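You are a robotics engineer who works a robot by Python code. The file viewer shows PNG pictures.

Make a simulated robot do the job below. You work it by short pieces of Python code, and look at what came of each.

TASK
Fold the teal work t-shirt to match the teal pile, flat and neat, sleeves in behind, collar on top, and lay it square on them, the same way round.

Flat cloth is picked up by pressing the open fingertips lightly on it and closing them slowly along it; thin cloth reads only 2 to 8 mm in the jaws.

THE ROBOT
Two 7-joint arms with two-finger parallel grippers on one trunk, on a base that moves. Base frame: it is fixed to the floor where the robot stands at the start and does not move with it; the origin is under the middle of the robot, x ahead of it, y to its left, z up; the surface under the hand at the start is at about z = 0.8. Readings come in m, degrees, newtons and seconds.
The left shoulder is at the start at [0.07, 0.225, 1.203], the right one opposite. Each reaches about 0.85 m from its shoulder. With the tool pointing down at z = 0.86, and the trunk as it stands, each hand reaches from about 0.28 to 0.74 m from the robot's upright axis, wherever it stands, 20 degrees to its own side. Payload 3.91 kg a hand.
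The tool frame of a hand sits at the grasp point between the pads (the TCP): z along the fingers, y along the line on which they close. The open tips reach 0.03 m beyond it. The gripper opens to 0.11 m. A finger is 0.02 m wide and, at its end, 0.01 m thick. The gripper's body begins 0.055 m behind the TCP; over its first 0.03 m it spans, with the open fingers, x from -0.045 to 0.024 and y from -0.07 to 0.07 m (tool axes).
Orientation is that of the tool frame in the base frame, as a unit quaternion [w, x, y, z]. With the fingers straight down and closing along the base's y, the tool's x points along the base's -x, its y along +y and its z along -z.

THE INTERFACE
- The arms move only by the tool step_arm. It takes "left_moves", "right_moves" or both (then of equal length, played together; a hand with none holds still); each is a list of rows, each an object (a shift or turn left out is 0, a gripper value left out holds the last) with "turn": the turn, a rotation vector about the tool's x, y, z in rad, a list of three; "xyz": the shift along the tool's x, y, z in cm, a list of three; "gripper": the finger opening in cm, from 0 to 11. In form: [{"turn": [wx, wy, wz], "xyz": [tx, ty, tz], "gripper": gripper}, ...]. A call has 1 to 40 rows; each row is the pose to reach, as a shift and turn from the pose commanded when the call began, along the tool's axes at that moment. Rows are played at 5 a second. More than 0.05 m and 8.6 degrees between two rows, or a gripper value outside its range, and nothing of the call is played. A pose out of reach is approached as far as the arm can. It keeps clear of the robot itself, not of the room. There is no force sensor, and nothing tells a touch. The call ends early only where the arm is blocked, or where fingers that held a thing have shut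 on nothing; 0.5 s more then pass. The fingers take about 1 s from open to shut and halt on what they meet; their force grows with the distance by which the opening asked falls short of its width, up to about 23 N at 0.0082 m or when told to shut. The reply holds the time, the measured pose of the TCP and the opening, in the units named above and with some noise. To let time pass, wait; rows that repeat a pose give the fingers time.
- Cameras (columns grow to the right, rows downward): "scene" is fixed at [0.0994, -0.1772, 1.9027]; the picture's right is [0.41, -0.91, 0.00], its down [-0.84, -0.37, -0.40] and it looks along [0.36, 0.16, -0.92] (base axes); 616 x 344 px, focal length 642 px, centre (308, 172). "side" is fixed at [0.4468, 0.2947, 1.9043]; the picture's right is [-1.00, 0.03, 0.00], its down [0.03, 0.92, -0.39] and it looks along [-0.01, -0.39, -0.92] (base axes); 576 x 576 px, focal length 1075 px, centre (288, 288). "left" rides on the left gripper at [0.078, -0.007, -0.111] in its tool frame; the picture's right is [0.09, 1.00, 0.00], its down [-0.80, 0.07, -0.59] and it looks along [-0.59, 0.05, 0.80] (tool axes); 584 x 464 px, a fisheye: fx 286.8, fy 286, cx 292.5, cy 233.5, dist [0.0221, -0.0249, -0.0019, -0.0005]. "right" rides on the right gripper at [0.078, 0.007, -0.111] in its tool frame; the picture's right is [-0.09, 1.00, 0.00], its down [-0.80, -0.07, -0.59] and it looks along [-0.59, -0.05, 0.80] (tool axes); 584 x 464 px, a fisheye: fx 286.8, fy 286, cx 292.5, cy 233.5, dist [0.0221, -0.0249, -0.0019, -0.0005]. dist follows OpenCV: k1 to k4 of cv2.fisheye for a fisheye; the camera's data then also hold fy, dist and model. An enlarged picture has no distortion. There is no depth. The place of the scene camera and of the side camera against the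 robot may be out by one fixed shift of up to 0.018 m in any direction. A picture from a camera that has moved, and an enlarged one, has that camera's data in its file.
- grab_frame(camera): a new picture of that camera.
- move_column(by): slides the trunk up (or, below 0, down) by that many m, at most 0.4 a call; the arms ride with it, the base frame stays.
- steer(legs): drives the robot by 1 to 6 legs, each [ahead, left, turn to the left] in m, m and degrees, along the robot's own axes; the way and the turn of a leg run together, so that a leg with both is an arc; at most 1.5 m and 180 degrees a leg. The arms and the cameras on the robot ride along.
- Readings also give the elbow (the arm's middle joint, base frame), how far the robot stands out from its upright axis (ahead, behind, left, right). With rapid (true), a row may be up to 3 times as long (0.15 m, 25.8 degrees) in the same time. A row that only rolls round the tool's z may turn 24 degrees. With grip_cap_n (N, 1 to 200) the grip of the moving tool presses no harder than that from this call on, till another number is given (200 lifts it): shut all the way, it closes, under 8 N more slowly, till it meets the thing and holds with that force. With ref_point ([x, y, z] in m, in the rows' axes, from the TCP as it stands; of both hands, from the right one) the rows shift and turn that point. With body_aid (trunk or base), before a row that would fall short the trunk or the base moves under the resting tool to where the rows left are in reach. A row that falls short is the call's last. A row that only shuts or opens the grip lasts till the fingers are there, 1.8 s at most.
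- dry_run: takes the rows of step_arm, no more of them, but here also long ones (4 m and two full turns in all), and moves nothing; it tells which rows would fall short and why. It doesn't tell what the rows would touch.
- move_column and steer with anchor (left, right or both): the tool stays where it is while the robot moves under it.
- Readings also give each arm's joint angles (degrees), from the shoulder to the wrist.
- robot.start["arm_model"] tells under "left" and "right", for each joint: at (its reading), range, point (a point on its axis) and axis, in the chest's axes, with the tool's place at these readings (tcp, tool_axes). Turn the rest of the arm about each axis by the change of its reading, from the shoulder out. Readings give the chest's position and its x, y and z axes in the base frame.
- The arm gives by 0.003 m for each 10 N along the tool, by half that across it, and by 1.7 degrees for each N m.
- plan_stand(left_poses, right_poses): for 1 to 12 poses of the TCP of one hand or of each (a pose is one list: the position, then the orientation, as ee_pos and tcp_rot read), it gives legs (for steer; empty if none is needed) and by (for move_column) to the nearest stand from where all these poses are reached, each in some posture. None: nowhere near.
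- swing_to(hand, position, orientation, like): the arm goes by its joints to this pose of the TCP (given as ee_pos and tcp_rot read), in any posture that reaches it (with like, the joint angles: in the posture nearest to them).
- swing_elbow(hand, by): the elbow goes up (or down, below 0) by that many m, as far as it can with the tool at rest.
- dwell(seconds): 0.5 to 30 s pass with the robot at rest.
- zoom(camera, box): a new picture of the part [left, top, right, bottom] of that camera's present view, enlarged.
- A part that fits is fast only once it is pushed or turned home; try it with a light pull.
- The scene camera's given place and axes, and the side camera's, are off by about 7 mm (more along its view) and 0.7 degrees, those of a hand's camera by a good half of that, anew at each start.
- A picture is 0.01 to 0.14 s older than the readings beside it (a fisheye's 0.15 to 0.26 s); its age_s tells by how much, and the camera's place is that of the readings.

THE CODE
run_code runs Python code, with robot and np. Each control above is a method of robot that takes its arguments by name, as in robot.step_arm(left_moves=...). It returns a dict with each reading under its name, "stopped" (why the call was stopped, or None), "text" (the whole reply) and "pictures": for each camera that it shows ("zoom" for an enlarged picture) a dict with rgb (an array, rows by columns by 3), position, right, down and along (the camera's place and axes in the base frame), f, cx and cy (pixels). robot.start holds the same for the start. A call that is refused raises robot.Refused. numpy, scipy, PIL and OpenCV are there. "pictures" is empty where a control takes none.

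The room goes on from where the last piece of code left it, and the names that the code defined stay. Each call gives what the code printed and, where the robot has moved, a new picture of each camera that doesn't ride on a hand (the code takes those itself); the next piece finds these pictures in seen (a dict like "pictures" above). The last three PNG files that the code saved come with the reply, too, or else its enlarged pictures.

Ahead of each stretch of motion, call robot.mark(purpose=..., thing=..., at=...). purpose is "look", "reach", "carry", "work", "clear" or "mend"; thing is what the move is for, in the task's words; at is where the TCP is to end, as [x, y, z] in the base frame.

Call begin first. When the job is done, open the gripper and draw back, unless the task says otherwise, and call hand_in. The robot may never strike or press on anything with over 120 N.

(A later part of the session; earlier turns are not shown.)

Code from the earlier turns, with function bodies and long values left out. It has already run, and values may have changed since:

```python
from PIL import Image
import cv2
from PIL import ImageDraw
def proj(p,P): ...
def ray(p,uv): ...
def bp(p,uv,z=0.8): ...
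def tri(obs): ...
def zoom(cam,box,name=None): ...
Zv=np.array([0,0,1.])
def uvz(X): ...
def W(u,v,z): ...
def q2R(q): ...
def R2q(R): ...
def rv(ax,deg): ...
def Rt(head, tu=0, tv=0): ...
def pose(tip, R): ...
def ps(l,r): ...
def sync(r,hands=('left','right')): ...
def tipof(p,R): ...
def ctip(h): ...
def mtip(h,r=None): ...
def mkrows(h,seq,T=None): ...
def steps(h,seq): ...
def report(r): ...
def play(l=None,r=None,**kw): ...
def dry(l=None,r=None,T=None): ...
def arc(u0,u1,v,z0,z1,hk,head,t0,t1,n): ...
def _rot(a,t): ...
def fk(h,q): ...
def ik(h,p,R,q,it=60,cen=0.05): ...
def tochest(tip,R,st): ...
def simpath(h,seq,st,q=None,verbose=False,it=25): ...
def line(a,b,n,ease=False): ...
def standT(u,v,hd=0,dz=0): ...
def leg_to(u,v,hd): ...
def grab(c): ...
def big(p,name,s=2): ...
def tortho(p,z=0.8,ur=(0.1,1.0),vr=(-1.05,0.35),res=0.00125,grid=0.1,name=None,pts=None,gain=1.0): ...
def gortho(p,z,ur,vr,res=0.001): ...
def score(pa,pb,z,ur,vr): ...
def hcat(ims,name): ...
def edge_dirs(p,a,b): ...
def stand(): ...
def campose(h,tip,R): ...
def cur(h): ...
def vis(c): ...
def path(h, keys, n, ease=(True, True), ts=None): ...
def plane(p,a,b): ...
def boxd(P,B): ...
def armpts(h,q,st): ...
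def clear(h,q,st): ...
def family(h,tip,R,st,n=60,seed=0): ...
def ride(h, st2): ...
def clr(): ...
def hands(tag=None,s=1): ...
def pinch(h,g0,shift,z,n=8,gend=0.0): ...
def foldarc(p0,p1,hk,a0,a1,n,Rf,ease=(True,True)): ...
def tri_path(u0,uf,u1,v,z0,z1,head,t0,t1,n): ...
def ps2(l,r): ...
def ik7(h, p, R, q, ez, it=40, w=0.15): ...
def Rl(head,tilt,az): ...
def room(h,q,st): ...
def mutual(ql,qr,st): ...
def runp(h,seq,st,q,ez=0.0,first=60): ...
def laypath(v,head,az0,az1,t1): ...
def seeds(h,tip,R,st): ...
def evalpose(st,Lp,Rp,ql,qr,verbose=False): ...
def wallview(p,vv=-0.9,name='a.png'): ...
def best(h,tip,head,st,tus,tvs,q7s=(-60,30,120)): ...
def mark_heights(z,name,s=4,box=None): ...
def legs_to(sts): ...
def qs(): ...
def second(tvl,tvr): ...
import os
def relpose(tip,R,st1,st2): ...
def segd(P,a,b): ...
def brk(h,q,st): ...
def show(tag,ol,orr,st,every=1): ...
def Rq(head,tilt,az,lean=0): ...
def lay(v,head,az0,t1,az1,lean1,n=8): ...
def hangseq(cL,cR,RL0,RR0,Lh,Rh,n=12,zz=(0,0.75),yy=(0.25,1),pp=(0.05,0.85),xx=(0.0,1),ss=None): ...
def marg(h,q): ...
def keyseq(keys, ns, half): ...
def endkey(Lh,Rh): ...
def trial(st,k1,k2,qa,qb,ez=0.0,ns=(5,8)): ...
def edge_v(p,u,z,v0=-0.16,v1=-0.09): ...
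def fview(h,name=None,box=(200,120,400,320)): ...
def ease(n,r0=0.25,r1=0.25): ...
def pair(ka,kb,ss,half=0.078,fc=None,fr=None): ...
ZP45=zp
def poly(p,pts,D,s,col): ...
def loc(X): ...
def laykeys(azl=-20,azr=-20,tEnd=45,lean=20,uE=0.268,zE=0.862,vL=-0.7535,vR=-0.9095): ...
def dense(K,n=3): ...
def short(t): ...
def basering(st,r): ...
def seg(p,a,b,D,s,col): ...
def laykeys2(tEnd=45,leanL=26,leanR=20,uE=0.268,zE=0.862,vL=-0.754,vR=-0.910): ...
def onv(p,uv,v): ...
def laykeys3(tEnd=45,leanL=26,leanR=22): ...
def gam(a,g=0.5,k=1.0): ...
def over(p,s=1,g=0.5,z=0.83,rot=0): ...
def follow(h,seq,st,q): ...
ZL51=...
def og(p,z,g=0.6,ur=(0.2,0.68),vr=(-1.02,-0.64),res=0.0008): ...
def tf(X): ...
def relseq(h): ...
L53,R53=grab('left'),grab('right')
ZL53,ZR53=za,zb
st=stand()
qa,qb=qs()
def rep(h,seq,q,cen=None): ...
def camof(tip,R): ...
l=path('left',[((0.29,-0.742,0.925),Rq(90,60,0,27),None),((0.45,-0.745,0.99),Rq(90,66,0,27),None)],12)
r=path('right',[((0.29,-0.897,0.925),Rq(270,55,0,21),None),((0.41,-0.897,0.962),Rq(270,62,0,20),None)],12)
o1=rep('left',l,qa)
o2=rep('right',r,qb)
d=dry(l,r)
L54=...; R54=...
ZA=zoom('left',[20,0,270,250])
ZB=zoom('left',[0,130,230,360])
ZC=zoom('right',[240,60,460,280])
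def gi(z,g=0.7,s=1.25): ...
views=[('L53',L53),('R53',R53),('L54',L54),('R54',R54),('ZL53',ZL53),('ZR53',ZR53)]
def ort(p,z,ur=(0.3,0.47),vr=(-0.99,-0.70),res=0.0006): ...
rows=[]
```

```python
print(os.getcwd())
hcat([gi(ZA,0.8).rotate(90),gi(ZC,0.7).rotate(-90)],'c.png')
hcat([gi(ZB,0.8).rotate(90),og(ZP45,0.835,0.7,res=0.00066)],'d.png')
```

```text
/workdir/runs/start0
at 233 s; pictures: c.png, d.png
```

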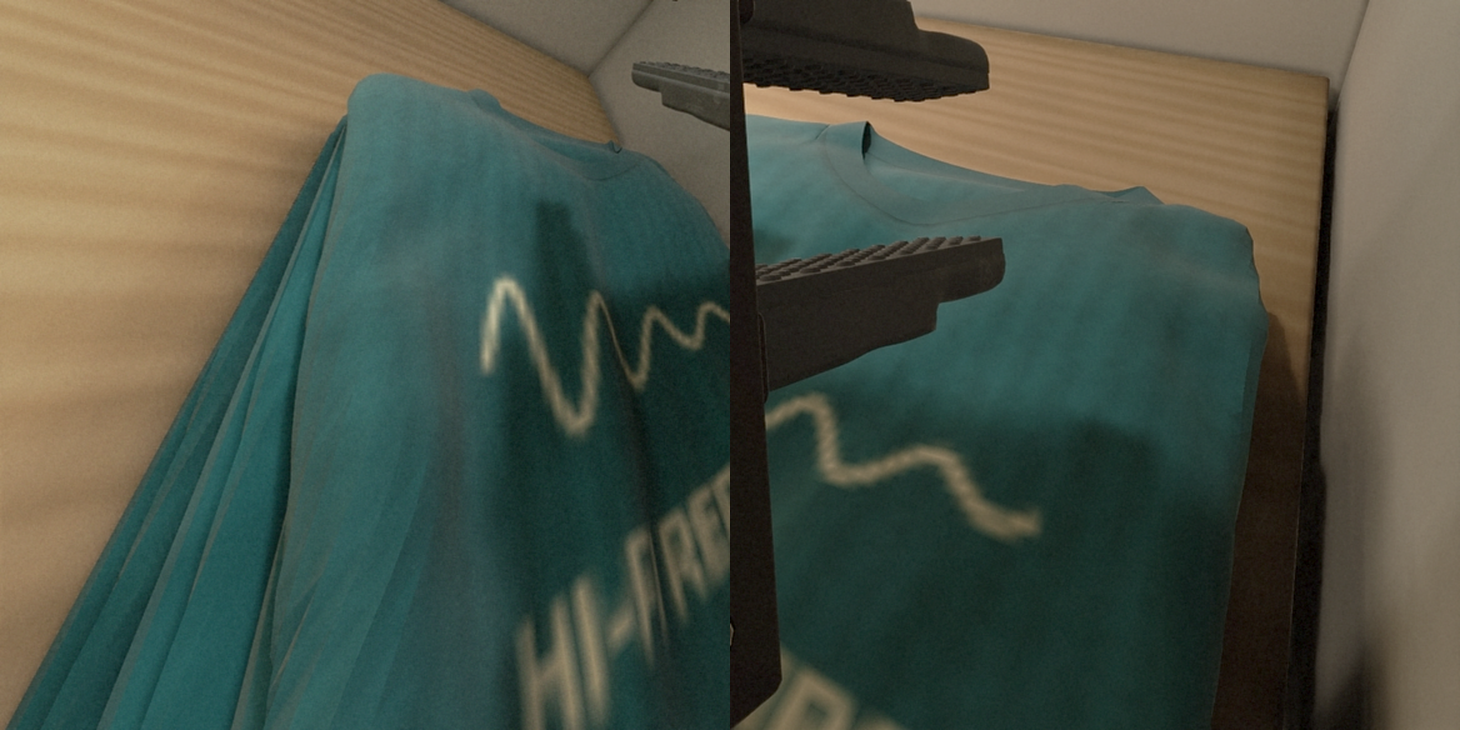

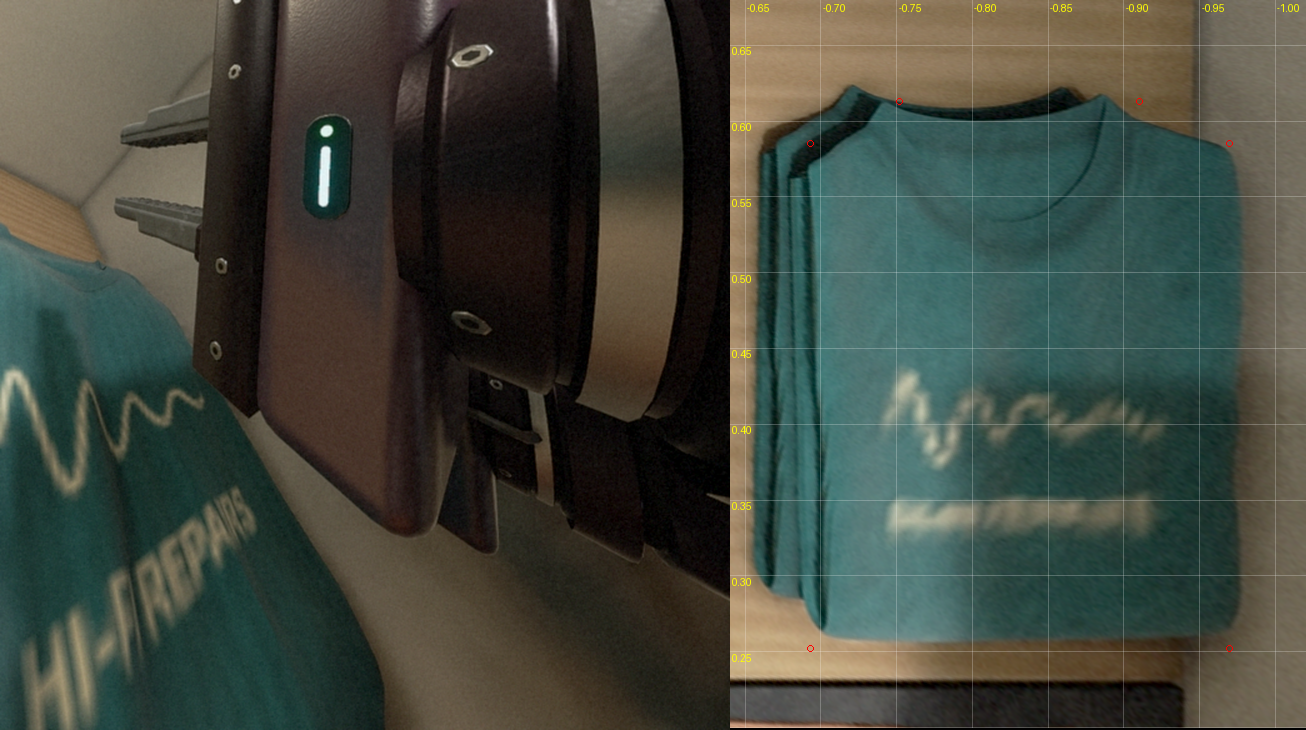

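```python
def unrotL(x,y,s): return (584-y/s,x/s)      # picture was turned 90 deg anticlockwise
def unrotR(x,y,s): return (y/s,584-x/s)      # picture was turned 90 deg clockwise
def T(name,obs):
    X,e_=tri(obs); print(name,uvz(X),np.round(e_,4))
T('left collar tip',[(ZA,unrotL(478,90,1.25)),(ZC,unrotR(866-730,122,1.25)),(ZR53,unrotR(1215-759,175,1.3))])
T('right collar tip',[(ZA,unrotL(612,140,1.25)),(ZC,unrotR(1142-730,187,1.25))])
T('left shoulder loop',[(ZA,unrotL(362,79,1.25)),(ZL53,unrotL(292,185,1.3))])
T('wave start',[(ZA,unrotL(486,372,1.25)),(ZR53,unrotR(996-759,318,1.3))])
T('wave peak1',[(ZA,unrotL(503,282,1.25)),(ZR53,unrotR(1063-759,288,1.3))])
T('wave peak2',[(ZA,unrotL(598,295,1.25)),(ZR53,unrotR(1158-759,298,1.3))])
# left edge (top of the loop) from the low view, on planes v=const
for nm,(x,y) in dict(sh=(297,183),a=(350,212),b=(420,275),c=(455,300),d=(440,330),e=(425,470),corner=(385,520)).items():
    print(nm,[onv(ZL53,unrotL(x,y,1.3),v)[[0,2]].round(3).tolist() for v in(-0.69,-0.70,-0.71,-0.73)])
for nm,(x,y) in dict(pile_sh=(290,222),pile_mid=(330,400),pile_corner=(320,590)).items():
    print(nm,[onv(ZL53,unrotL(x,y,1.3),v)[[0,2]].round(3).tolist() for v in(-0.69,-0.70)])
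# right silhouette from the left upper view
m=(L54['rgb'][...,1].astype(int)-L54['rgb'][...,0])>12
for u in np.arange(0.27,0.6,0.04):
    out=[]
    for v in(-0.955,-0.94):
        zs=np.arange(0.92,0.80,-0.001); uv=np.round(proj(L54,np.array([W(u,v,z) for z in zs]))).astype(int)
        ok=(uv[:,0]>=0)&(uv[:,0]<584)&(uv[:,1]>=0)&(uv[:,1]<464); t=np.zeros(len(zs),bool); t[ok]=m[uv[ok,1],uv[ok,0]]
        out.append(round(float(zs[np.argmax(t)]),3) if t.any() else None)
    print('u %.2f top bound at v -0.955/-0.94'%u,out)
```

```text
left collar tip [ 0.6122 -0.7527  0.8402] [0.001  0.0021 0.0017]
right collar tip [ 0.6133 -0.9092  0.838 ] [0.0014 0.0014]
left shoulder loop [ 0.5603 -0.6781  0.8503] [0.0005 0.0005]
wave start [ 0.3988 -0.7471  0.8562] [0.0006 0.0006]
wave peak1 [ 0.4338 -0.7569  0.8539] [0.0005 0.0005]
wave peak2 [ 0.4209 -0.8037  0.8597] [0.0004 0.0004]
sh [[0.67, 0.838], [0.776, 0.824], [0.882, 0.809], [1.093, 0.781]]
a [[0.47, 0.87], [0.537, 0.862], [0.605, 0.854], [0.74, 0.837]]
b [[0.329, 0.886], [0.37, 0.881], [0.41, 0.876], [0.492, 0.866]]
c [[0.293, 0.892], [0.326, 0.888], [0.36, 0.884], [0.428, 0.876]]
d [[0.286, 0.885], [0.319, 0.88], [0.351, 0.874], [0.417, 0.864]]
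e [[0.239, 0.87], [0.263, 0.862], [0.287, 0.854], [0.334, 0.838]]
corner [[0.237, 0.859], [0.26, 0.848], [0.283, 0.838], [0.33, 0.817]]
pile_sh [[0.581, 0.831], [0.67, 0.816]]
pile_mid [[0.312, 0.848], [0.35, 0.835]]
pile_corner [[0.236, 0.84], [0.26, 0.826]]
u 0.27 top bound at v -0.955/-0.94 [0.858, 0.861]
u 0.31 top bound at v -0.955/-0.94 [0.864, 0.87]
u 0.35 top bound at v -0.955/-0.94 [0.864, 0.872]
u 0.39 top bound at v -0.955/-0.94 [0.867, 0.872]
u 0.43 top bound at v -0.955/-0.94 [0.855, 0.863]
u 0.47 top bound at v -0.955/-0.94 [0.868, 0.875]
u 0.51 top bound at v -0.955/-0.94 [0.865, 0.869]
u 0.55 top bound at v -0.955/-0.94 [0.855, 0.86]
u 0.59 top bound at v -0.955/-0.94 [0.844, 0.843]
at 233 s; pictures: none, as the robot has not moved
```

```python
for x,y in[(348,100),(335,150),(320,200),(308,280),(300,370),(292,450),(287,520),(280,580),(272,640),(268,720)]:
    print((x,y),[uvz(bp(ZA,unrotL(x,y,1.25),z))[:2].round(3).tolist() for z in(0.85,0.865,0.88)])
def crop(z,box,s,g=0.7):
    I=Image.fromarray(gam(z['rgb'],g)).rotate(90).crop(box); return I.resize((int(I.width*s),int(I.height*s)),Image.LANCZOS)
I=crop(ZL53,(130,120,450,520),2.4); D=ImageDraw.Draw(I)
for z,col in((0.835,(255,0,0)),(0.855,(255,255,0)),(0.875,(0,255,0))):
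    for u in np.arange(0.25,0.6,0.05):
        a=proj(ZL53,W(u,-0.705,z)[None])[0]; x,y=(a[1]-130)*2.4,(584-a[0]-120)*2.4; D.ellipse([x-2,y-2,x+2,y+2],fill=col)
        if z==0.875: D.text((x+4,y-10),'%.2f'%u,fill=col)
hcat([I,crop(ZL51,(110,70,430,470),2.4)],'c.png')
```

```text
(348, 100) [[0.538, -0.677], [0.516, -0.674], [0.494, -0.672]]
(335, 150) [[0.499, -0.681], [0.481, -0.678], [0.463, -0.675]]
(320, 200) [[0.471, -0.684], [0.455, -0.681], [0.44, -0.678]]
(308, 280) [[0.437, -0.69], [0.425, -0.686], [0.414, -0.683]]
(300, 370) [[0.411, -0.696], [0.401, -0.692], [0.392, -0.688]]
(292, 450) [[0.393, -0.7], [0.385, -0.696], [0.378, -0.691]]
(287, 520) [[0.38, -0.704], [0.374, -0.698], [0.367, -0.693]]
(280, 580) [[0.371, -0.705], [0.365, -0.7], [0.36, -0.695]]
(272, 640) [[0.363, -0.707], [0.358, -0.701], [0.354, -0.696]]
(268, 720) [[0.354, -0.709], [0.35, -0.704], [0.347, -0.698]]
at 233 s; pictures: c.png
```

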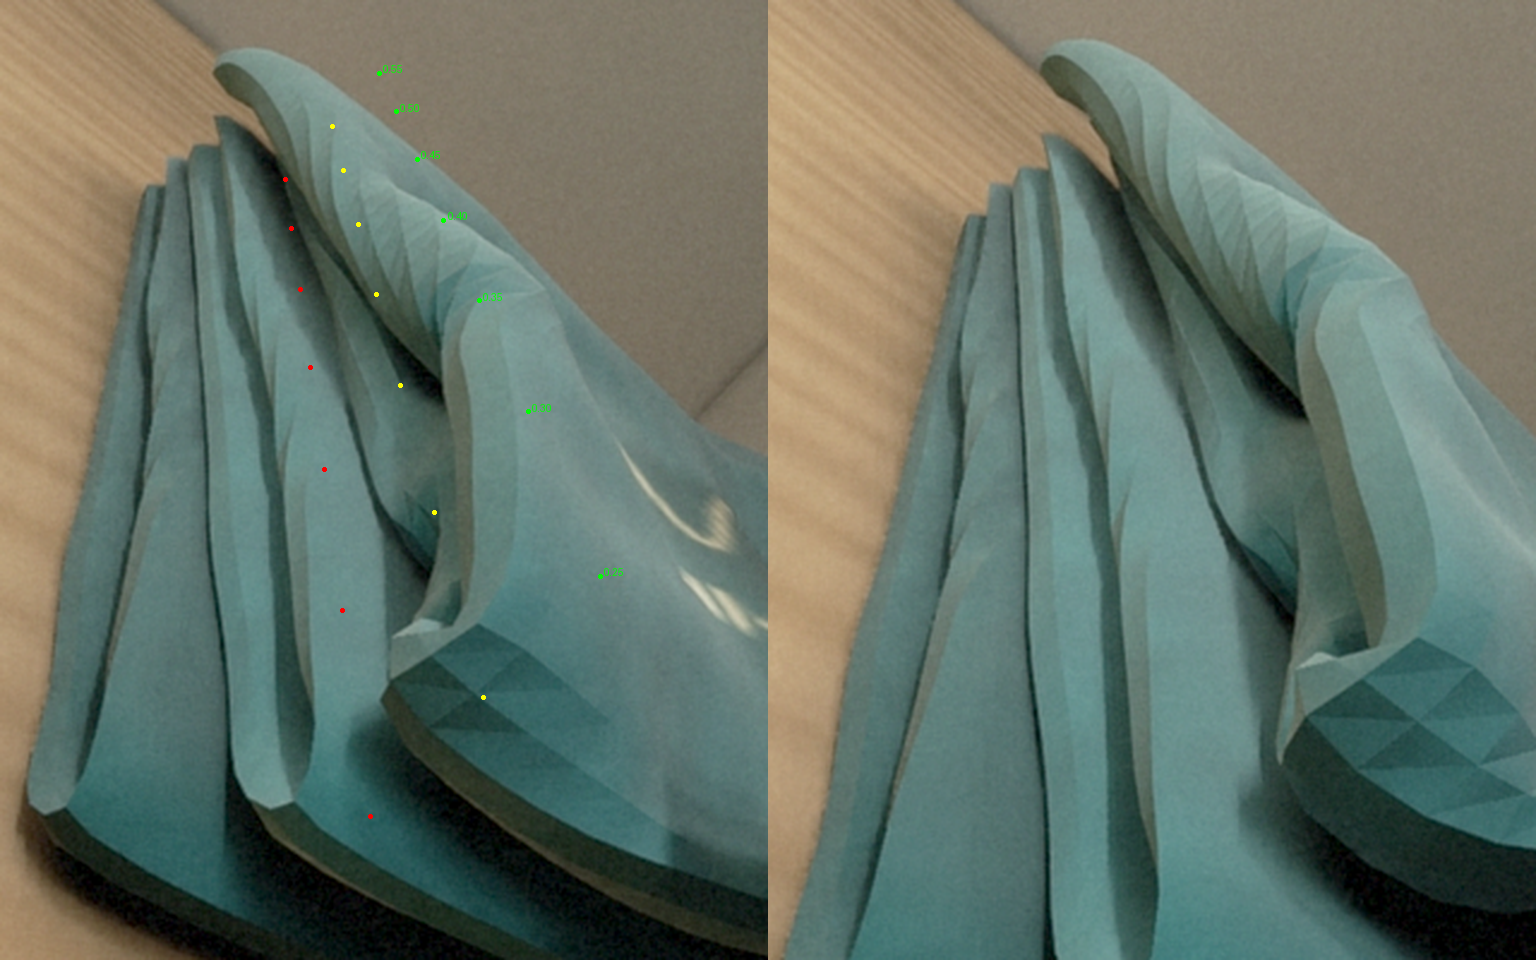

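```python
st=stand(); qa,qb=qs()
for ez in(0.0,0.05,0.1,0.15):
    o=runp('left',[cur('left')],st,qa,ez=ez); print(ez,np.degrees(o[0][0]).round(),o[0][1].round(4),np.round(room('left',o[0][0],st)[0],3),room('left',o[0][0],st)[3].round(3))
qup=runp('left',[cur('left')],st,qa,ez=0.05)[0][0]
for nm,R in[('l45',Rt(90,0,-45)),('l45az15',rv(Zv,15)@Rt(90,0,-45)),('l50az25',rv(Zv,25)@Rt(90,0,-50)),('q35/35',Rq(90,35,0,35)),('q25/45',Rq(90,25,0,45))]:
    l=path('left',[((0.365,-0.722,0.90),R,4.0)],12)+line(((0.365,-0.722,0.90),R,4.0),((0.365,-0.722,0.846),R,4.0),4)
    print(nm,short(dry(l,None))); rep('left',l,qa); rep('left',l,qup)
for nm,R in[('q45/25',Rq(270,45,0,25)),('q35/30',Rq(270,35,0,30)),('q25/40',Rq(270,25,0,40)),('az50',rv(Zv,50)@Rt(270,0,-50))]:
    r=path('right',[((0.42,-0.925,0.90),R,3.0)],10)+line(((0.42,-0.925,0.90),R,3.0),((0.42,-0.925,0.846),R,3.0),4)
    print(nm,short(dry(None,r))); rep('right',r,qb)
```

```text
0.0 [ 83. -17. -56.  51. -81. -98.  87.] 0.0 0.058 [ 0.289 -0.404  1.026]
0.05 [ 80. -16. -85.  54.  76. -99. -46.] 0.0 0.058 [ 0.287 -0.401  1.002]
0.1 [ 79. -17. -85.  52.  78. -99. -49.] 0.0 0.058 [ 0.283 -0.404  1.002]
0.15 [ 79. -17. -85.  52.  80. -98. -50.] 0.0 0.058 [ 0.281 -0.406  1.001]
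l45 8:body
   left e 0.041 shelf 0.037 low -0.034 wall 0.210 br 0.090 elbow z [0.98 0.94 0.89 0.85 0.84 0.87 0.86 0.85] [  39.  -21.  -25.   86.   82. -105.  -99.]
   left e 0.041 shelf 0.037 low -0.033 wall 0.210 br 0.090 elbow z [1.   0.96 0.91 0.86 0.84 0.87 0.86 0.85] [  39.  -21.  -25.   86.   82. -105.  -99.]
l45az15 9:body
   left e 0.012 shelf 0.041 low -0.054 wall 0.209 br 0.090 elbow z [0.98 0.95 0.9  0.86 0.83 0.83 0.81 0.83] [ 34. -14. -14.  91. -68. -77.  49.]
   left e 0.012 shelf 0.041 low -0.054 wall 0.209 br 0.090 elbow z [1.   0.97 0.93 0.88 0.85 0.83 0.81 0.83] [ 34. -14. -14.  91. -68. -77.  49.]
l50az25 ok
   left e 0.000 shelf 0.050 low -0.075 wall 0.209 br 0.090 elbow z [0.98 0.95 0.91 0.87 0.83 0.81 0.8  0.79] [ 25.  -8. -29. 101. -18. -76.  21.]
   left e 0.000 shelf 0.050 low -0.060 wall 0.209 br 0.090 elbow z [1.   0.97 0.93 0.89 0.84 0.82 0.81 0.8 ] [ 21. -16. -31. 101.  20. -76. -18.]
q35/35 ok
   left e 0.000 shelf 0.058 low -0.031 wall 0.208 br 0.091 elbow z [0.98 0.96 0.94 0.91 0.88 0.86 0.85 0.85] [ 45.   1. -53.  95.  -9. -89.  20.]
   left e 0.000 shelf 0.058 low -0.027 wall 0.208 br 0.091 elbow z [1.   0.98 0.96 0.93 0.91 0.88 0.87 0.86] [ 46.  -2. -63.  92.  42. -89. -21.]
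q25/45 ok
   left e 0.000 shelf 0.057 low -0.069 wall 0.209 br 0.091 elbow z [0.98 0.95 0.92 0.88 0.85 0.82 0.81 0.81] [ 33.  -0. -40. 100. -17. -78.  17.]
   left e 0.000 shelf 0.057 low -0.075 wall 0.209 br 0.091 elbow z [1.   0.98 0.94 0.9  0.86 0.83 0.81 0.8 ] [ 27.  -9. -42.  99.  31. -77. -31.]
q45/25 ok
   right e 0.000 shelf 0.058 low 0.016 wall 0.016 br 0.048 elbow z [1.04 1.04 1.05 1.05 1.05 1.04 1.03] [ 82.  46. -81.  77. -43. -18. -25.]
q35/30 ok
   right e 0.000 shelf 0.038 low 0.030 wall 0.022 br 0.036 elbow z [1.04 1.05 1.06 1.06 1.07 1.06 1.05] [ 88.  39. -86.  73. -53. -25. -21.]
q25/40 9:arm
   right e 0.000 shelf 0.024 low 0.031 wall 0.023 br 0.035 elbow z [1.04 1.05 1.06 1.07 1.08 1.08 1.07] [ 92.  30. -91.  67. -62. -36. -15.]
az50 ok
   right e 0.000 shelf 0.031 low 0.031 wall 0.022 br 0.024 elbow z [1.04 1.05 1.06 1.07 1.08 1.07 1.06] [ 89.  40. -91.  78. -48. -31. -59.]
at 233 s; pictures: scene, side
```

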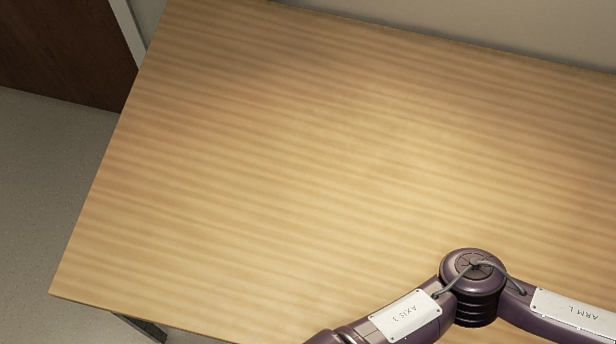

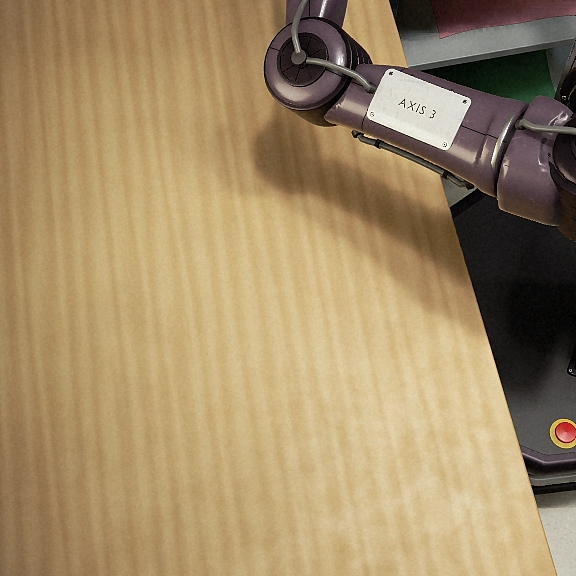

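```python
def body_low(tip,R,g=0.0):
    pts=[np.array(tip)+tf(R@np.array([x,y,z])) for x in(-0.045,0.024) for y in(-0.07,0.07) for z in(-0.085,-0.115)]
    pts=np.array(pts); return pts[np.argsort(pts[:,2])[:2]].round(3).tolist()
for t,ln in[(60,25),(55,20),(50,15),(50,22),(45,15),(45,10),(40,10),(55,10)]:
    R=Rq(90,t,0,ln)
    l=path('left',[((0.37,-0.724,0.905),R,1.2)],10)+line(((0.37,-0.724,0.905),R,1.2),((0.37,-0.724,0.851),R,1.2),4)
    print((t,ln),short(dry(l,None)),body_low((0.37,-0.724,0.851),R)); rep('left',l,qa)
```

```text
(60, 25) ok [[0.261, -0.71, 0.824], [0.235, -0.704, 0.838]]
   left e 0.000 shelf 0.061 low -0.005 wall 0.207 br 0.092 elbow z [0.98 0.97 0.96 0.95 0.94 0.93 0.93] [  64.   -3.  -80.   80.   -5. -103.   33.]
(55, 20) ok [[0.26, -0.704, 0.835], [0.236, -0.698, 0.851]]
   left e 0.000 shelf 0.060 low 0.004 wall 0.207 br 0.091 elbow z [0.98 0.97 0.95 0.94 0.93 0.92 0.92] [  61.   -4.  -73.   80.   -6. -103.   24.]
(50, 15) 8:body [[0.26, -0.701, 0.846], [0.26, -0.767, 0.864]]
   left e 0.000 shelf 0.059 low 0.014 wall 0.207 br 0.091 elbow z [0.98 0.97 0.95 0.93 0.92 0.91 0.91] [  58.   -7.  -67.   78.   -5. -104.   14.]
(50, 22) ok [[0.26, -0.701, 0.843], [0.237, -0.694, 0.861]]
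   left e 0.000 shelf 0.059 low 0.013 wall 0.207 br 0.091 elbow z [0.98 0.97 0.95 0.93 0.91 0.91 0.9 ] [  58.   -3.  -68.   83.   -6. -101.   22.]
(45, 15) 7:body [[0.26, -0.698, 0.855], [0.26, -0.765, 0.873]]
   left e 0.000 shelf 0.058 low 0.016 wall 0.207 br 0.090 elbow z [0.98 0.96 0.94 0.93 0.91 0.9  0.9 ] [  56.   -7.  -61.   79.   -4. -104.   10.]
(45, 10) 6:body [[0.26, -0.699, 0.857], [0.26, -0.766, 0.869]]
   left e 0.000 shelf 0.058 low 0.023 wall 0.207 br 0.090 elbow z [0.98 0.97 0.95 0.93 0.92 0.91 0.9 ] [  57.  -10.  -61.   75.   -3. -106.    5.]
(40, 10) 6:body [[0.262, -0.697, 0.867], [0.262, -0.765, 0.879]]
   left e 0.000 shelf 0.054 low 0.016 wall 0.207 br 0.090 elbow z [0.98 0.96 0.94 0.93 0.91 0.91 0.9 ] [  55.  -11.  -56.   75.   -2. -106.    1.]
(55, 10) 7:body [[0.26, -0.702, 0.838], [0.26, -0.77, 0.85]]
   left e 0.000 shelf 0.060 low 0.005 wall 0.207 br 0.091 elbow z [0.98 0.97 0.96 0.94 0.93 0.93 0.92] [  62.   -9.  -71.   74.   -4. -107.   14.]
at 233 s; pictures: scene, side
```

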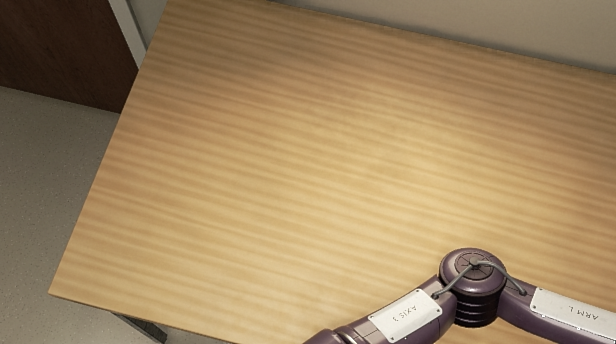

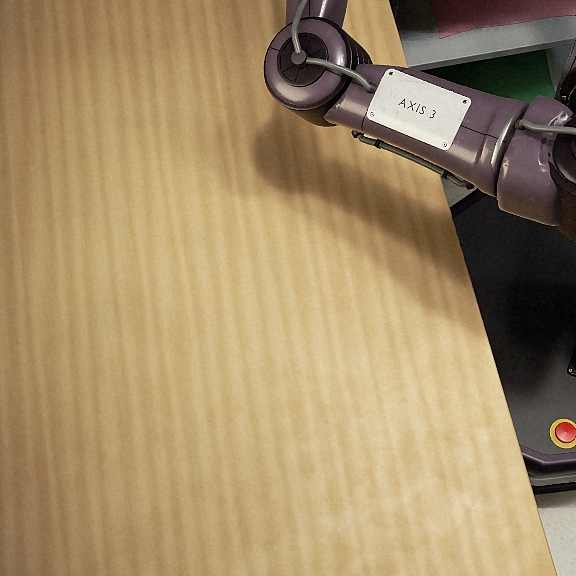

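```python
st=stand(); qa,qb=qs(); G=(st[0]-0.01,st[1]+0.18,st[2])
cl=[]
for s in np.linspace(0,1,7):
    s4=tuple(np.array(st)*(1-s)+np.array(G+(st[3],))*s); cl.append(room('right',qb,s4)[:3]+room('left',qa,s4)[:2]+(brk('right',qb,s4),))
print(np.array(cl).min(0).round(3))
robot.mark(purpose='reach',thing='raised left edge of the folded teal t-shirt',at=[float(a) for a in W(0.36,-0.715,0.875)])
r=robot.steer(legs=[leg_to(*G)]); sync(r); report(r); clr()
L55,R55=grab('left'),grab('right')
hcat([over(L55,1.5,0.7,rot=90,z=0.845),over(R55,1.5,0.7,rot=-90,z=0.845)],'e.png')
hcat([og(L55,0.85,0.7,res=0.0006),og(R55,0.855,0.7,res=0.0006)],'f.png')
```

```text
[0.06  0.109 0.029 0.053 0.11  0.06 ]
t 235.0 stopped None base [-0.0578, -0.1371, -24.8] chest z 1.0503
  left tip [ 0.4416 -0.565   0.9898] err mm [0. 0. 0.] grip 0.0297 q [75.9, -4.7, -66.4, 72.4, -15.9, -100.5, 29.9] elbow [ 0.3188 -0.1823  0.986 ]
  right tip [ 0.4018 -0.7159  0.9623] err mm [0. 0. 0.] grip 0.0297 q [86.3, 57.0, -76.2, 91.3, -37.0, -9.5, -20.0] elbow [-0.142  -0.6524  1.044 ]
  shelf clearance right 0.063 stand [ -0.08   -0.125 -34.5     1.05 ]
at 235 s; pictures: scene, side, e.png, f.png
```

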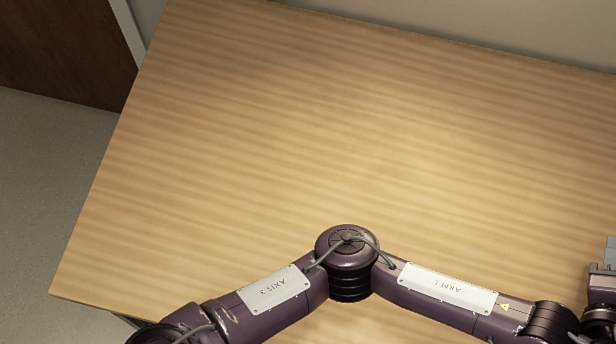

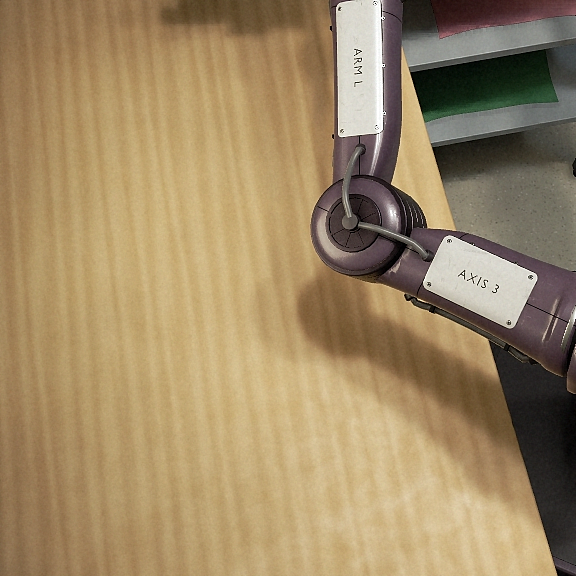

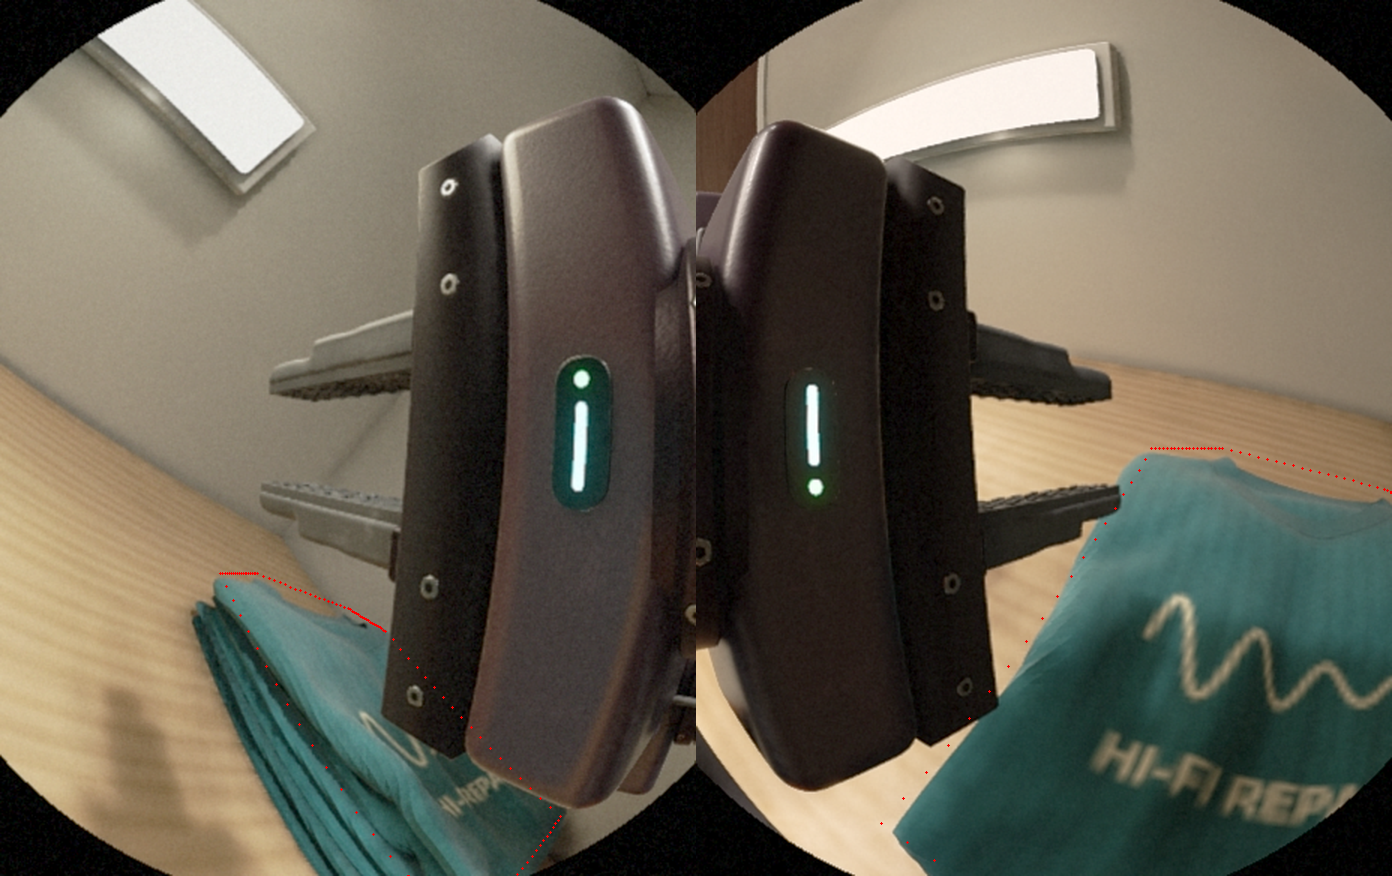

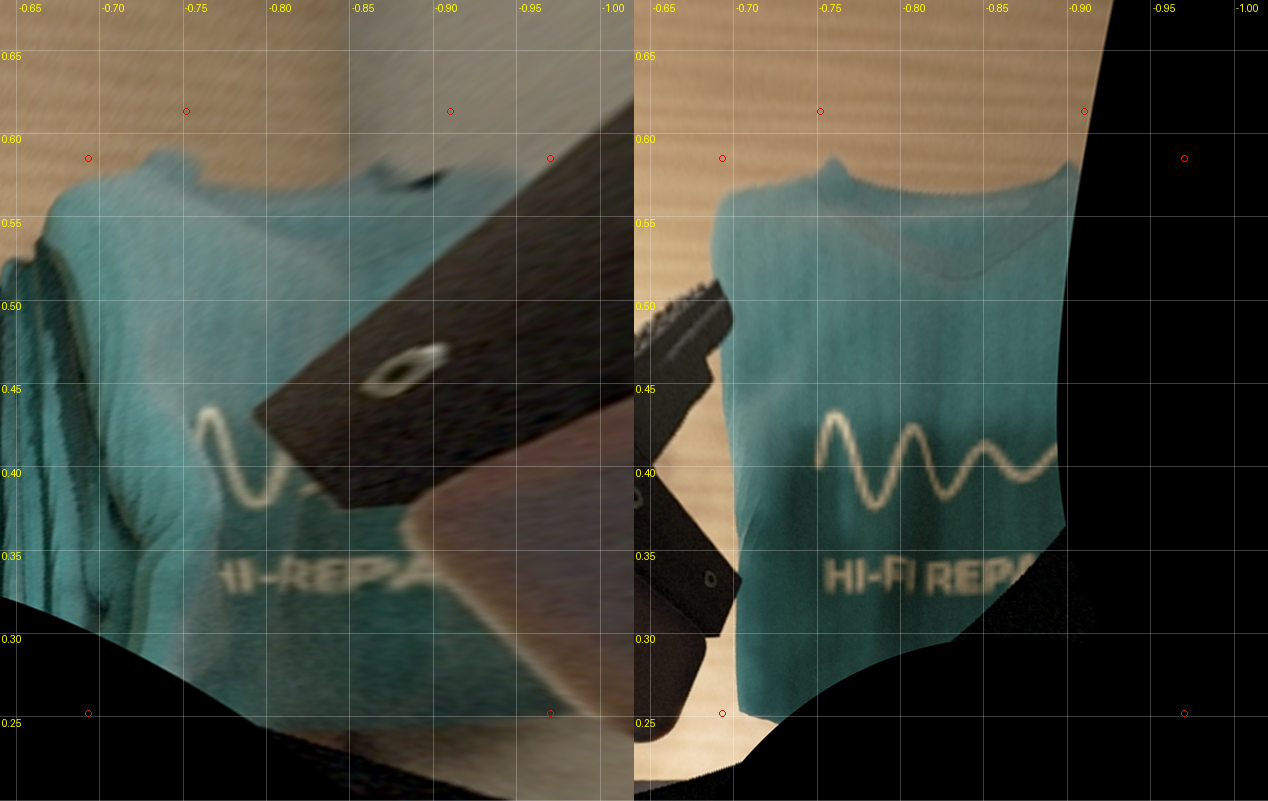

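```python
a=proj(L55,W(0.37,-0.71,0.86)[None])[0]; print(a)
ZE=zoom('left',[0,int(a[1]-65),130,int(a[1]+65)]); ZF=zoom('left',[0,120,220,340])
def upright(p,centre,fov=50,n=760,g=0.75):
    d=W(*centre)-p['position']; d/=np.linalg.norm(d); rt=np.cross(d,Zv); rt/=np.linalg.norm(rt); dn=np.cross(d,rt); f=n/2/np.tan(np.radians(fov/2))
    x,y=np.meshgrid(np.arange(n)-n/2,np.arange(n)-n/2); P=p['position']+d+x[...,None]/f*rt+y[...,None]/f*dn
    uv=proj(p,P).astype(np.float32); im=cv2.remap(gam(p['rgb'],g),uv[...,0],uv[...,1],cv2.INTER_CUBIC)
    return dict(rgb=im,position=p['position'],right=rt,down=dn,along=d,f=f,cx=n/2,cy=n/2)
def marks(q,v=-0.71):
    I=Image.fromarray(q['rgb']); D=ImageDraw.Draw(I)
    for z,col in((0.835,(255,0,0)),(0.855,(255,255,0)),(0.875,(0,255,0))):
        for u in np.arange(0.25,0.6,0.05):
            x,y=proj(q,W(u,v,z)[None])[0]; D.ellipse([x-2,y-2,x+2,y+2],fill=col)
            if z==0.875: D.text((x+4,y-10),'%.2f'%u,fill=col)
    return I
UE=upright(ZE,(0.365,-0.71,0.855),30); UF=upright(ZF,(0.43,-0.71,0.85),55)
hcat([marks(UE),marks(UF)],'g.png')
st=stand(); qa,qb=qs()
for nm,R in[('q35/10',Rq(270,35,0,10)),('q25/15',Rq(270,25,0,15)),('q20/25',Rq(270,20,0,25)),('h225 35',Rt(225,33,-12)),('h200',Rt(200,35,-15))]:
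    r=path('right',[((0.36,-0.722,0.90),R,2.0)],10)+line(((0.36,-0.722,0.90),R,2.0),((0.36,-0.722,0.848),R,2.0),4)
    print(nm,short(dry(None,r)),body_low((0.36,-0.722,0.848),R)); o=rep('right',r,qb); print('    mut %.3f'%min(mutual(qa,x[0],st) for x in o))
```

```text
[ 64.243  252.1637]
q35/10 ok [[0.254, -0.673, 0.869], [0.254, -0.741, 0.881]]
   right e 0.000 shelf 0.027 low 0.038 wall 0.190 br 0.120 elbow z [1.04 1.05 1.06 1.07 1.08 1.08 1.07] [ 93.  48. -89.  78. -59.  -4.  -9.]
    mut 0.036
q25/15 ok [[0.261, -0.666, 0.882], [0.261, -0.733, 0.9]]
   right e 0.000 shelf -0.007 low 0.053 wall 0.203 br 0.112 elbow z [1.04 1.05 1.07 1.09 1.11 1.11 1.11] [ 102.   39. -101.   72.  -65.   -3.   -4.]
    mut 0.033
q20/25 ok [[0.265, -0.658, 0.88], [0.255, -0.646, 0.905]]
   right e 0.000 shelf -0.016 low 0.056 wall 0.204 br 0.108 elbow z [1.05 1.06 1.07 1.09 1.12 1.13 1.12] [ 105.   33. -106.   73.  -68.  -11.    0.]
    mut -0.006
h225 35 ok [[0.26, -0.677, 0.875], [0.304, -0.627, 0.892]]
   right e 0.000 shelf 0.033 low 0.045 wall 0.203 br 0.123 elbow z [1.04 1.04 1.05 1.06 1.07 1.07 1.07] [ 93.  46. -87.  78. -62.  -9.  40.]
    mut 0.036
h200 ok [[0.278, -0.649, 0.875], [0.261, -0.642, 0.898]]
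   right e 0.000 shelf 0.051 low 0.050 wall 0.203 br 0.125 elbow z [1.04 1.04 1.04 1.04 1.05 1.06 1.05] [ 88.  48. -81.  82. -61. -15.  63.]
    mut 0.029
at 235 s; pictures: scene, side, g.png
```

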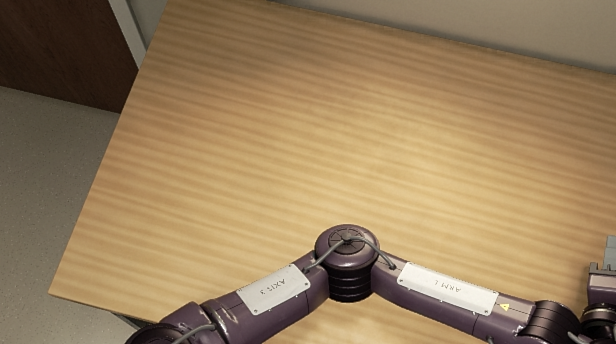

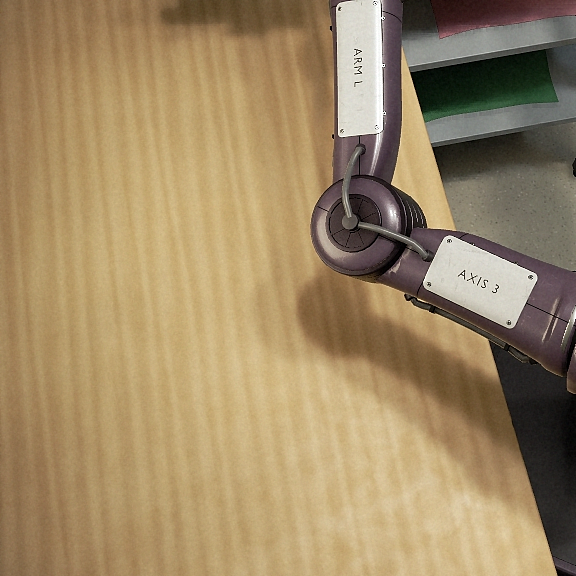

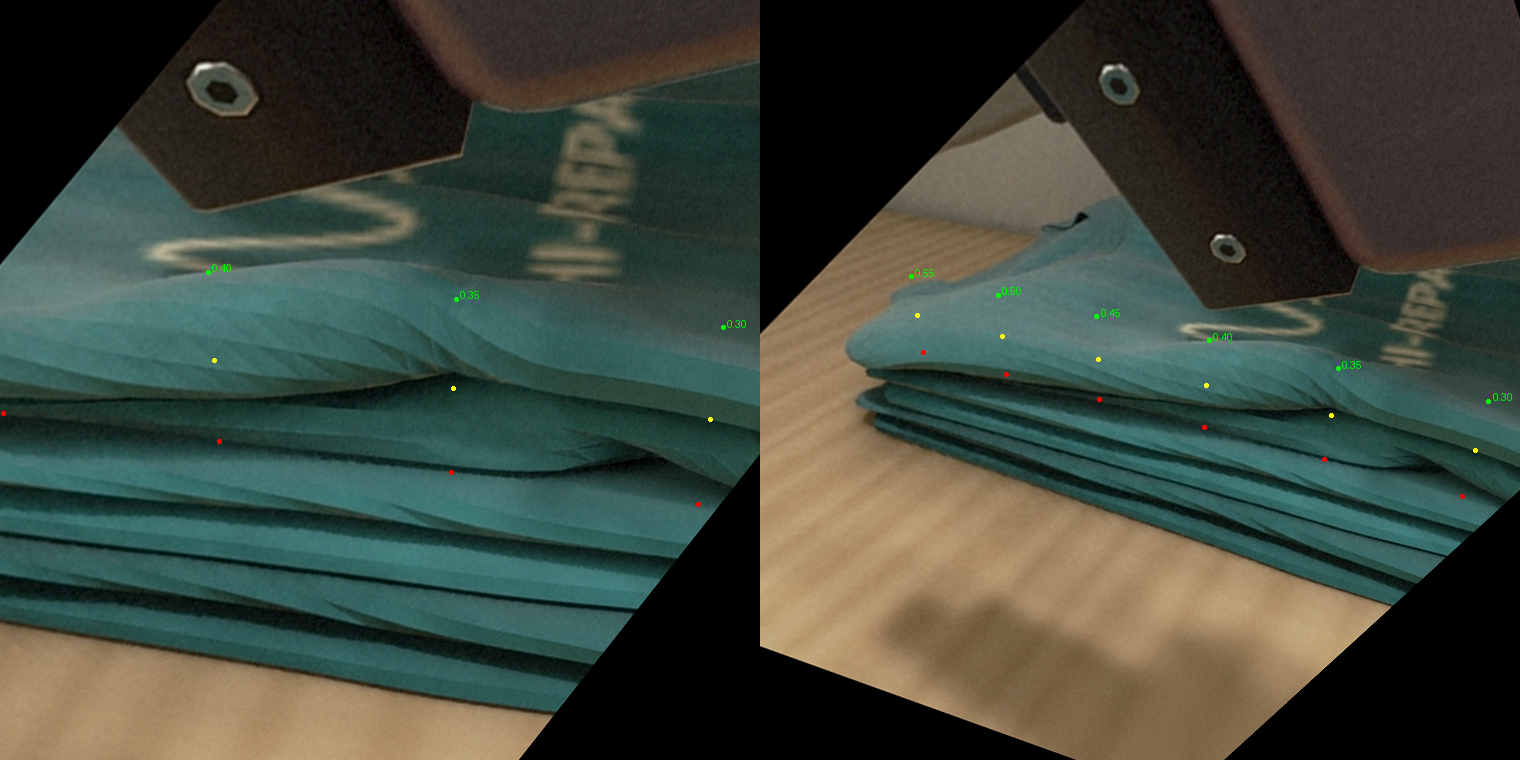

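```python
R=Rt(225,36,-12)
r=path('right',[((0.368,-0.738,0.905),R,0.6),((0.365,-0.738,0.853),R,0.6)],14,ts=np.array([0,0.7,1]))
print(steps('right',r),short(dry(None,r))); o=rep('right',r,qb); print('mut %.3f'%min(mutual(qa,x[0],st) for x in o))
lowtip=min(tf(R@np.array([x,y,0]))[2] for x in(-0.01,0.01) for y in(-0.013,0.013)); print('lowest corner below tip centre',lowtip)
robot.mark(purpose='work',thing='smooth the left edge of the folded teal t-shirt',at=[float(a) for a in pose((0.365,-0.718,0.853),R)[:3]])
r=path('right',[((0.368,-0.738,0.905),R,0.6),((0.365,-0.738,0.8465-lowtip),R,0.6)],14,ts=np.array([0,0.7,1]))
play(None,r); clr()
ZE2=zoom('left',[0,187,130,317]); R56=grab('right')
hcat([marks(upright(ZE2,(0.365,-0.71,0.855),30)),Image.fromarray(gam(R56['rgb'],0.7)).resize((957,760),Image.LANCZOS)],'g2.png')
```

```text
(np.float64(0.015449447150275441), np.float64(7.090723839891106)) ok
   right e 0.000 shelf 0.045 low 0.042 wall 0.196 br 0.121 elbow z [1.04 1.05 1.05 1.06 1.06 1.06 1.05] [ 89.  47. -82.  76. -60. -10.  35.]
mut 0.037
lowest corner below tip centre -0.00990029232683856
t 238.0 stopped None base [-0.0578, -0.1371, -24.8] chest z 1.0504
  left tip [ 0.4412 -0.5645  0.9905] err mm [-0.4  0.5  0.7] grip 0.0297 q [75.9, -4.7, -66.4, 72.5, -15.9, -100.6, 29.9] elbow [ 0.3188 -0.1823  0.986 ]
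  right tip [ 0.3651 -0.7373  0.8583] err mm [0.1 0.7 1.9] grip 0.0051 q [83.1, 46.3, -70.2, 76.5, -65.0, -15.2, 32.4] elbow [-0.0878 -0.6444  1.031 ]
  shelf clearance right 0.076 stand [ -0.08   -0.125 -34.5     1.05 ]
at 238 s; pictures: scene, side, g2.png
```

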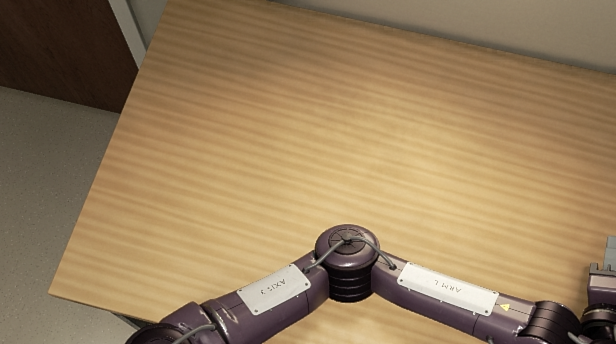

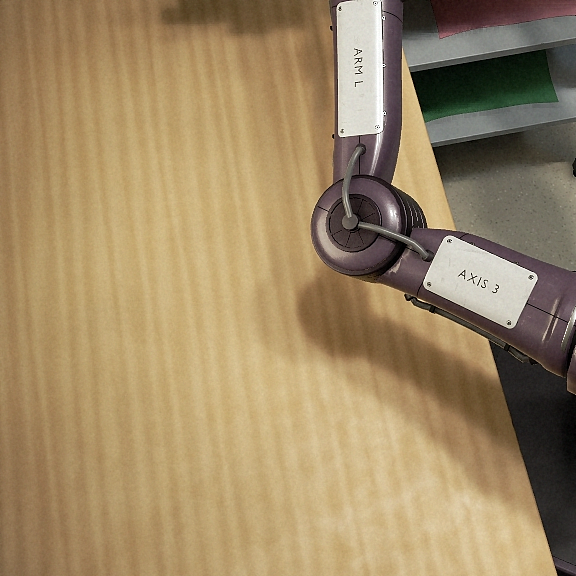

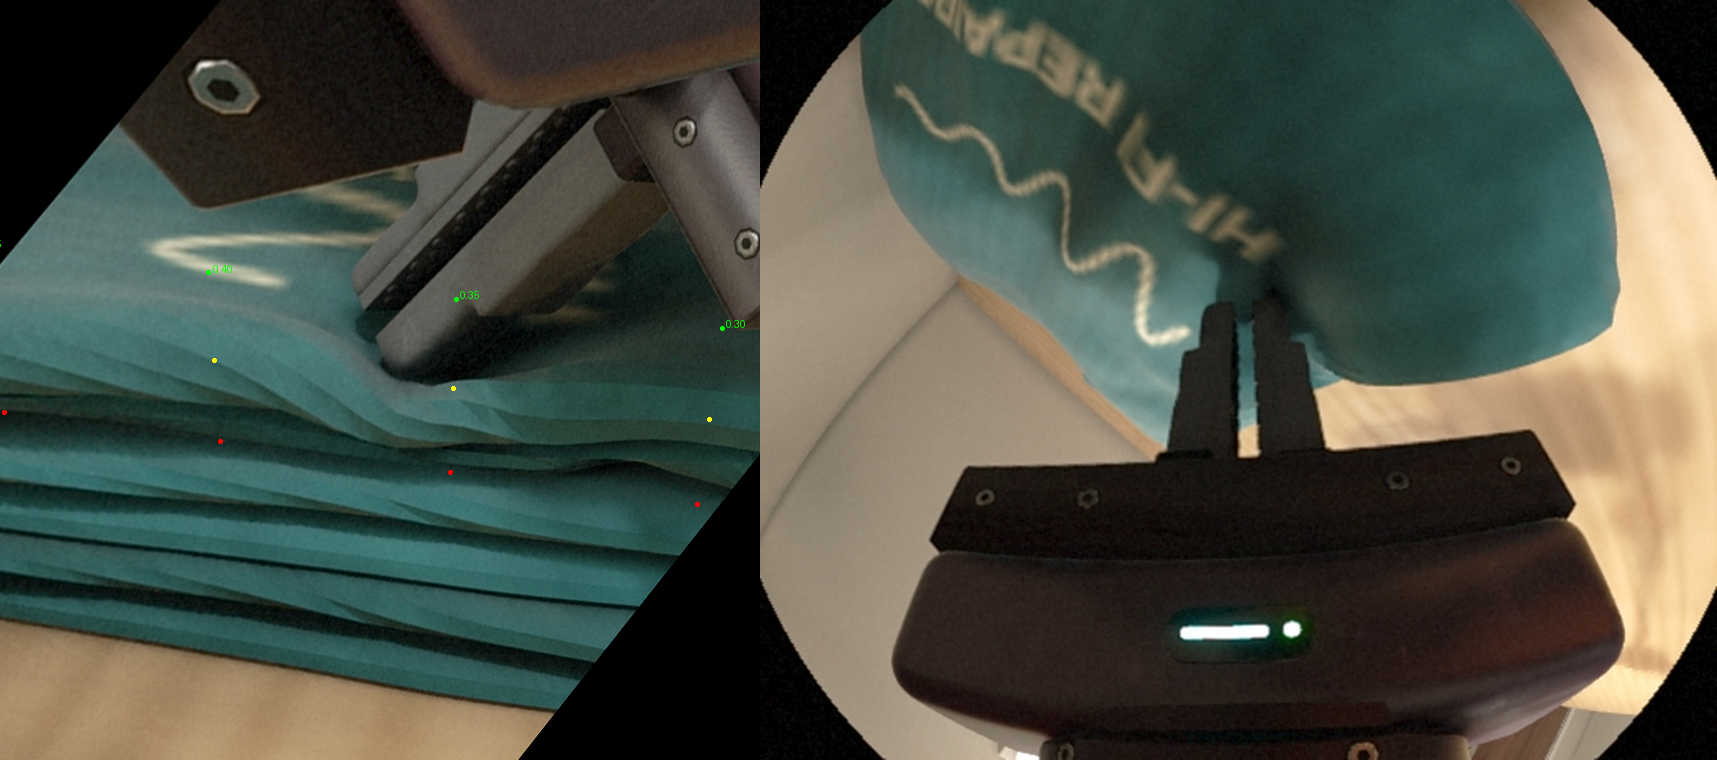

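```python
p=ctip('right')
r=line((p,R,None),(p+[0,0.003,0.0012],R,None),1)+line((p+[0,0.003,0.0012],R,None),(p+[0,0.016,0.0012],R,None),4)
r+=line((p+[0,0.016,0.0012],R,None),(p+[-0.004,0.02,0.062],R,None),5,ease=True)
print(short(dry(None,r))); play(None,r); clr()
ZE3=zoom('left',[0,187,130,317]); ZF3=zoom('left',[0,120,220,340]); R57=grab('right')
hcat([marks(UE),marks(upright(ZE3,(0.365,-0.71,0.855),30))],'g3.png')
hcat([marks(upright(ZF3,(0.43,-0.71,0.85),55)),og(R57,0.855,0.7,res=0.00063)],'g4.png')
```

```text
ok
t 240.6 stopped None base [-0.0583, -0.1367, -24.9] chest z 1.0474
  left tip [ 0.4394 -0.5659  0.9911] err mm [-2.2 -0.9  1.3] grip 0.0297 q [76.1, -4.7, -66.0, 72.5, -16.0, -100.7, 29.6] elbow [ 0.3177 -0.1831  0.984 ]
  right tip [ 0.3568 -0.7169  0.9079] err mm [ -4.2   1.1 -10.5] grip 0.0051 q [90.0, 45.2, -70.2, 78.9, -73.4, -14.0, 38.4] elbow [-0.0826 -0.6433  1.055 ]
  shelf clearance right 0.038 stand [ -0.08   -0.125 -34.6     1.047]
at 241 s; pictures: scene, side, g3.png, g4.png
```

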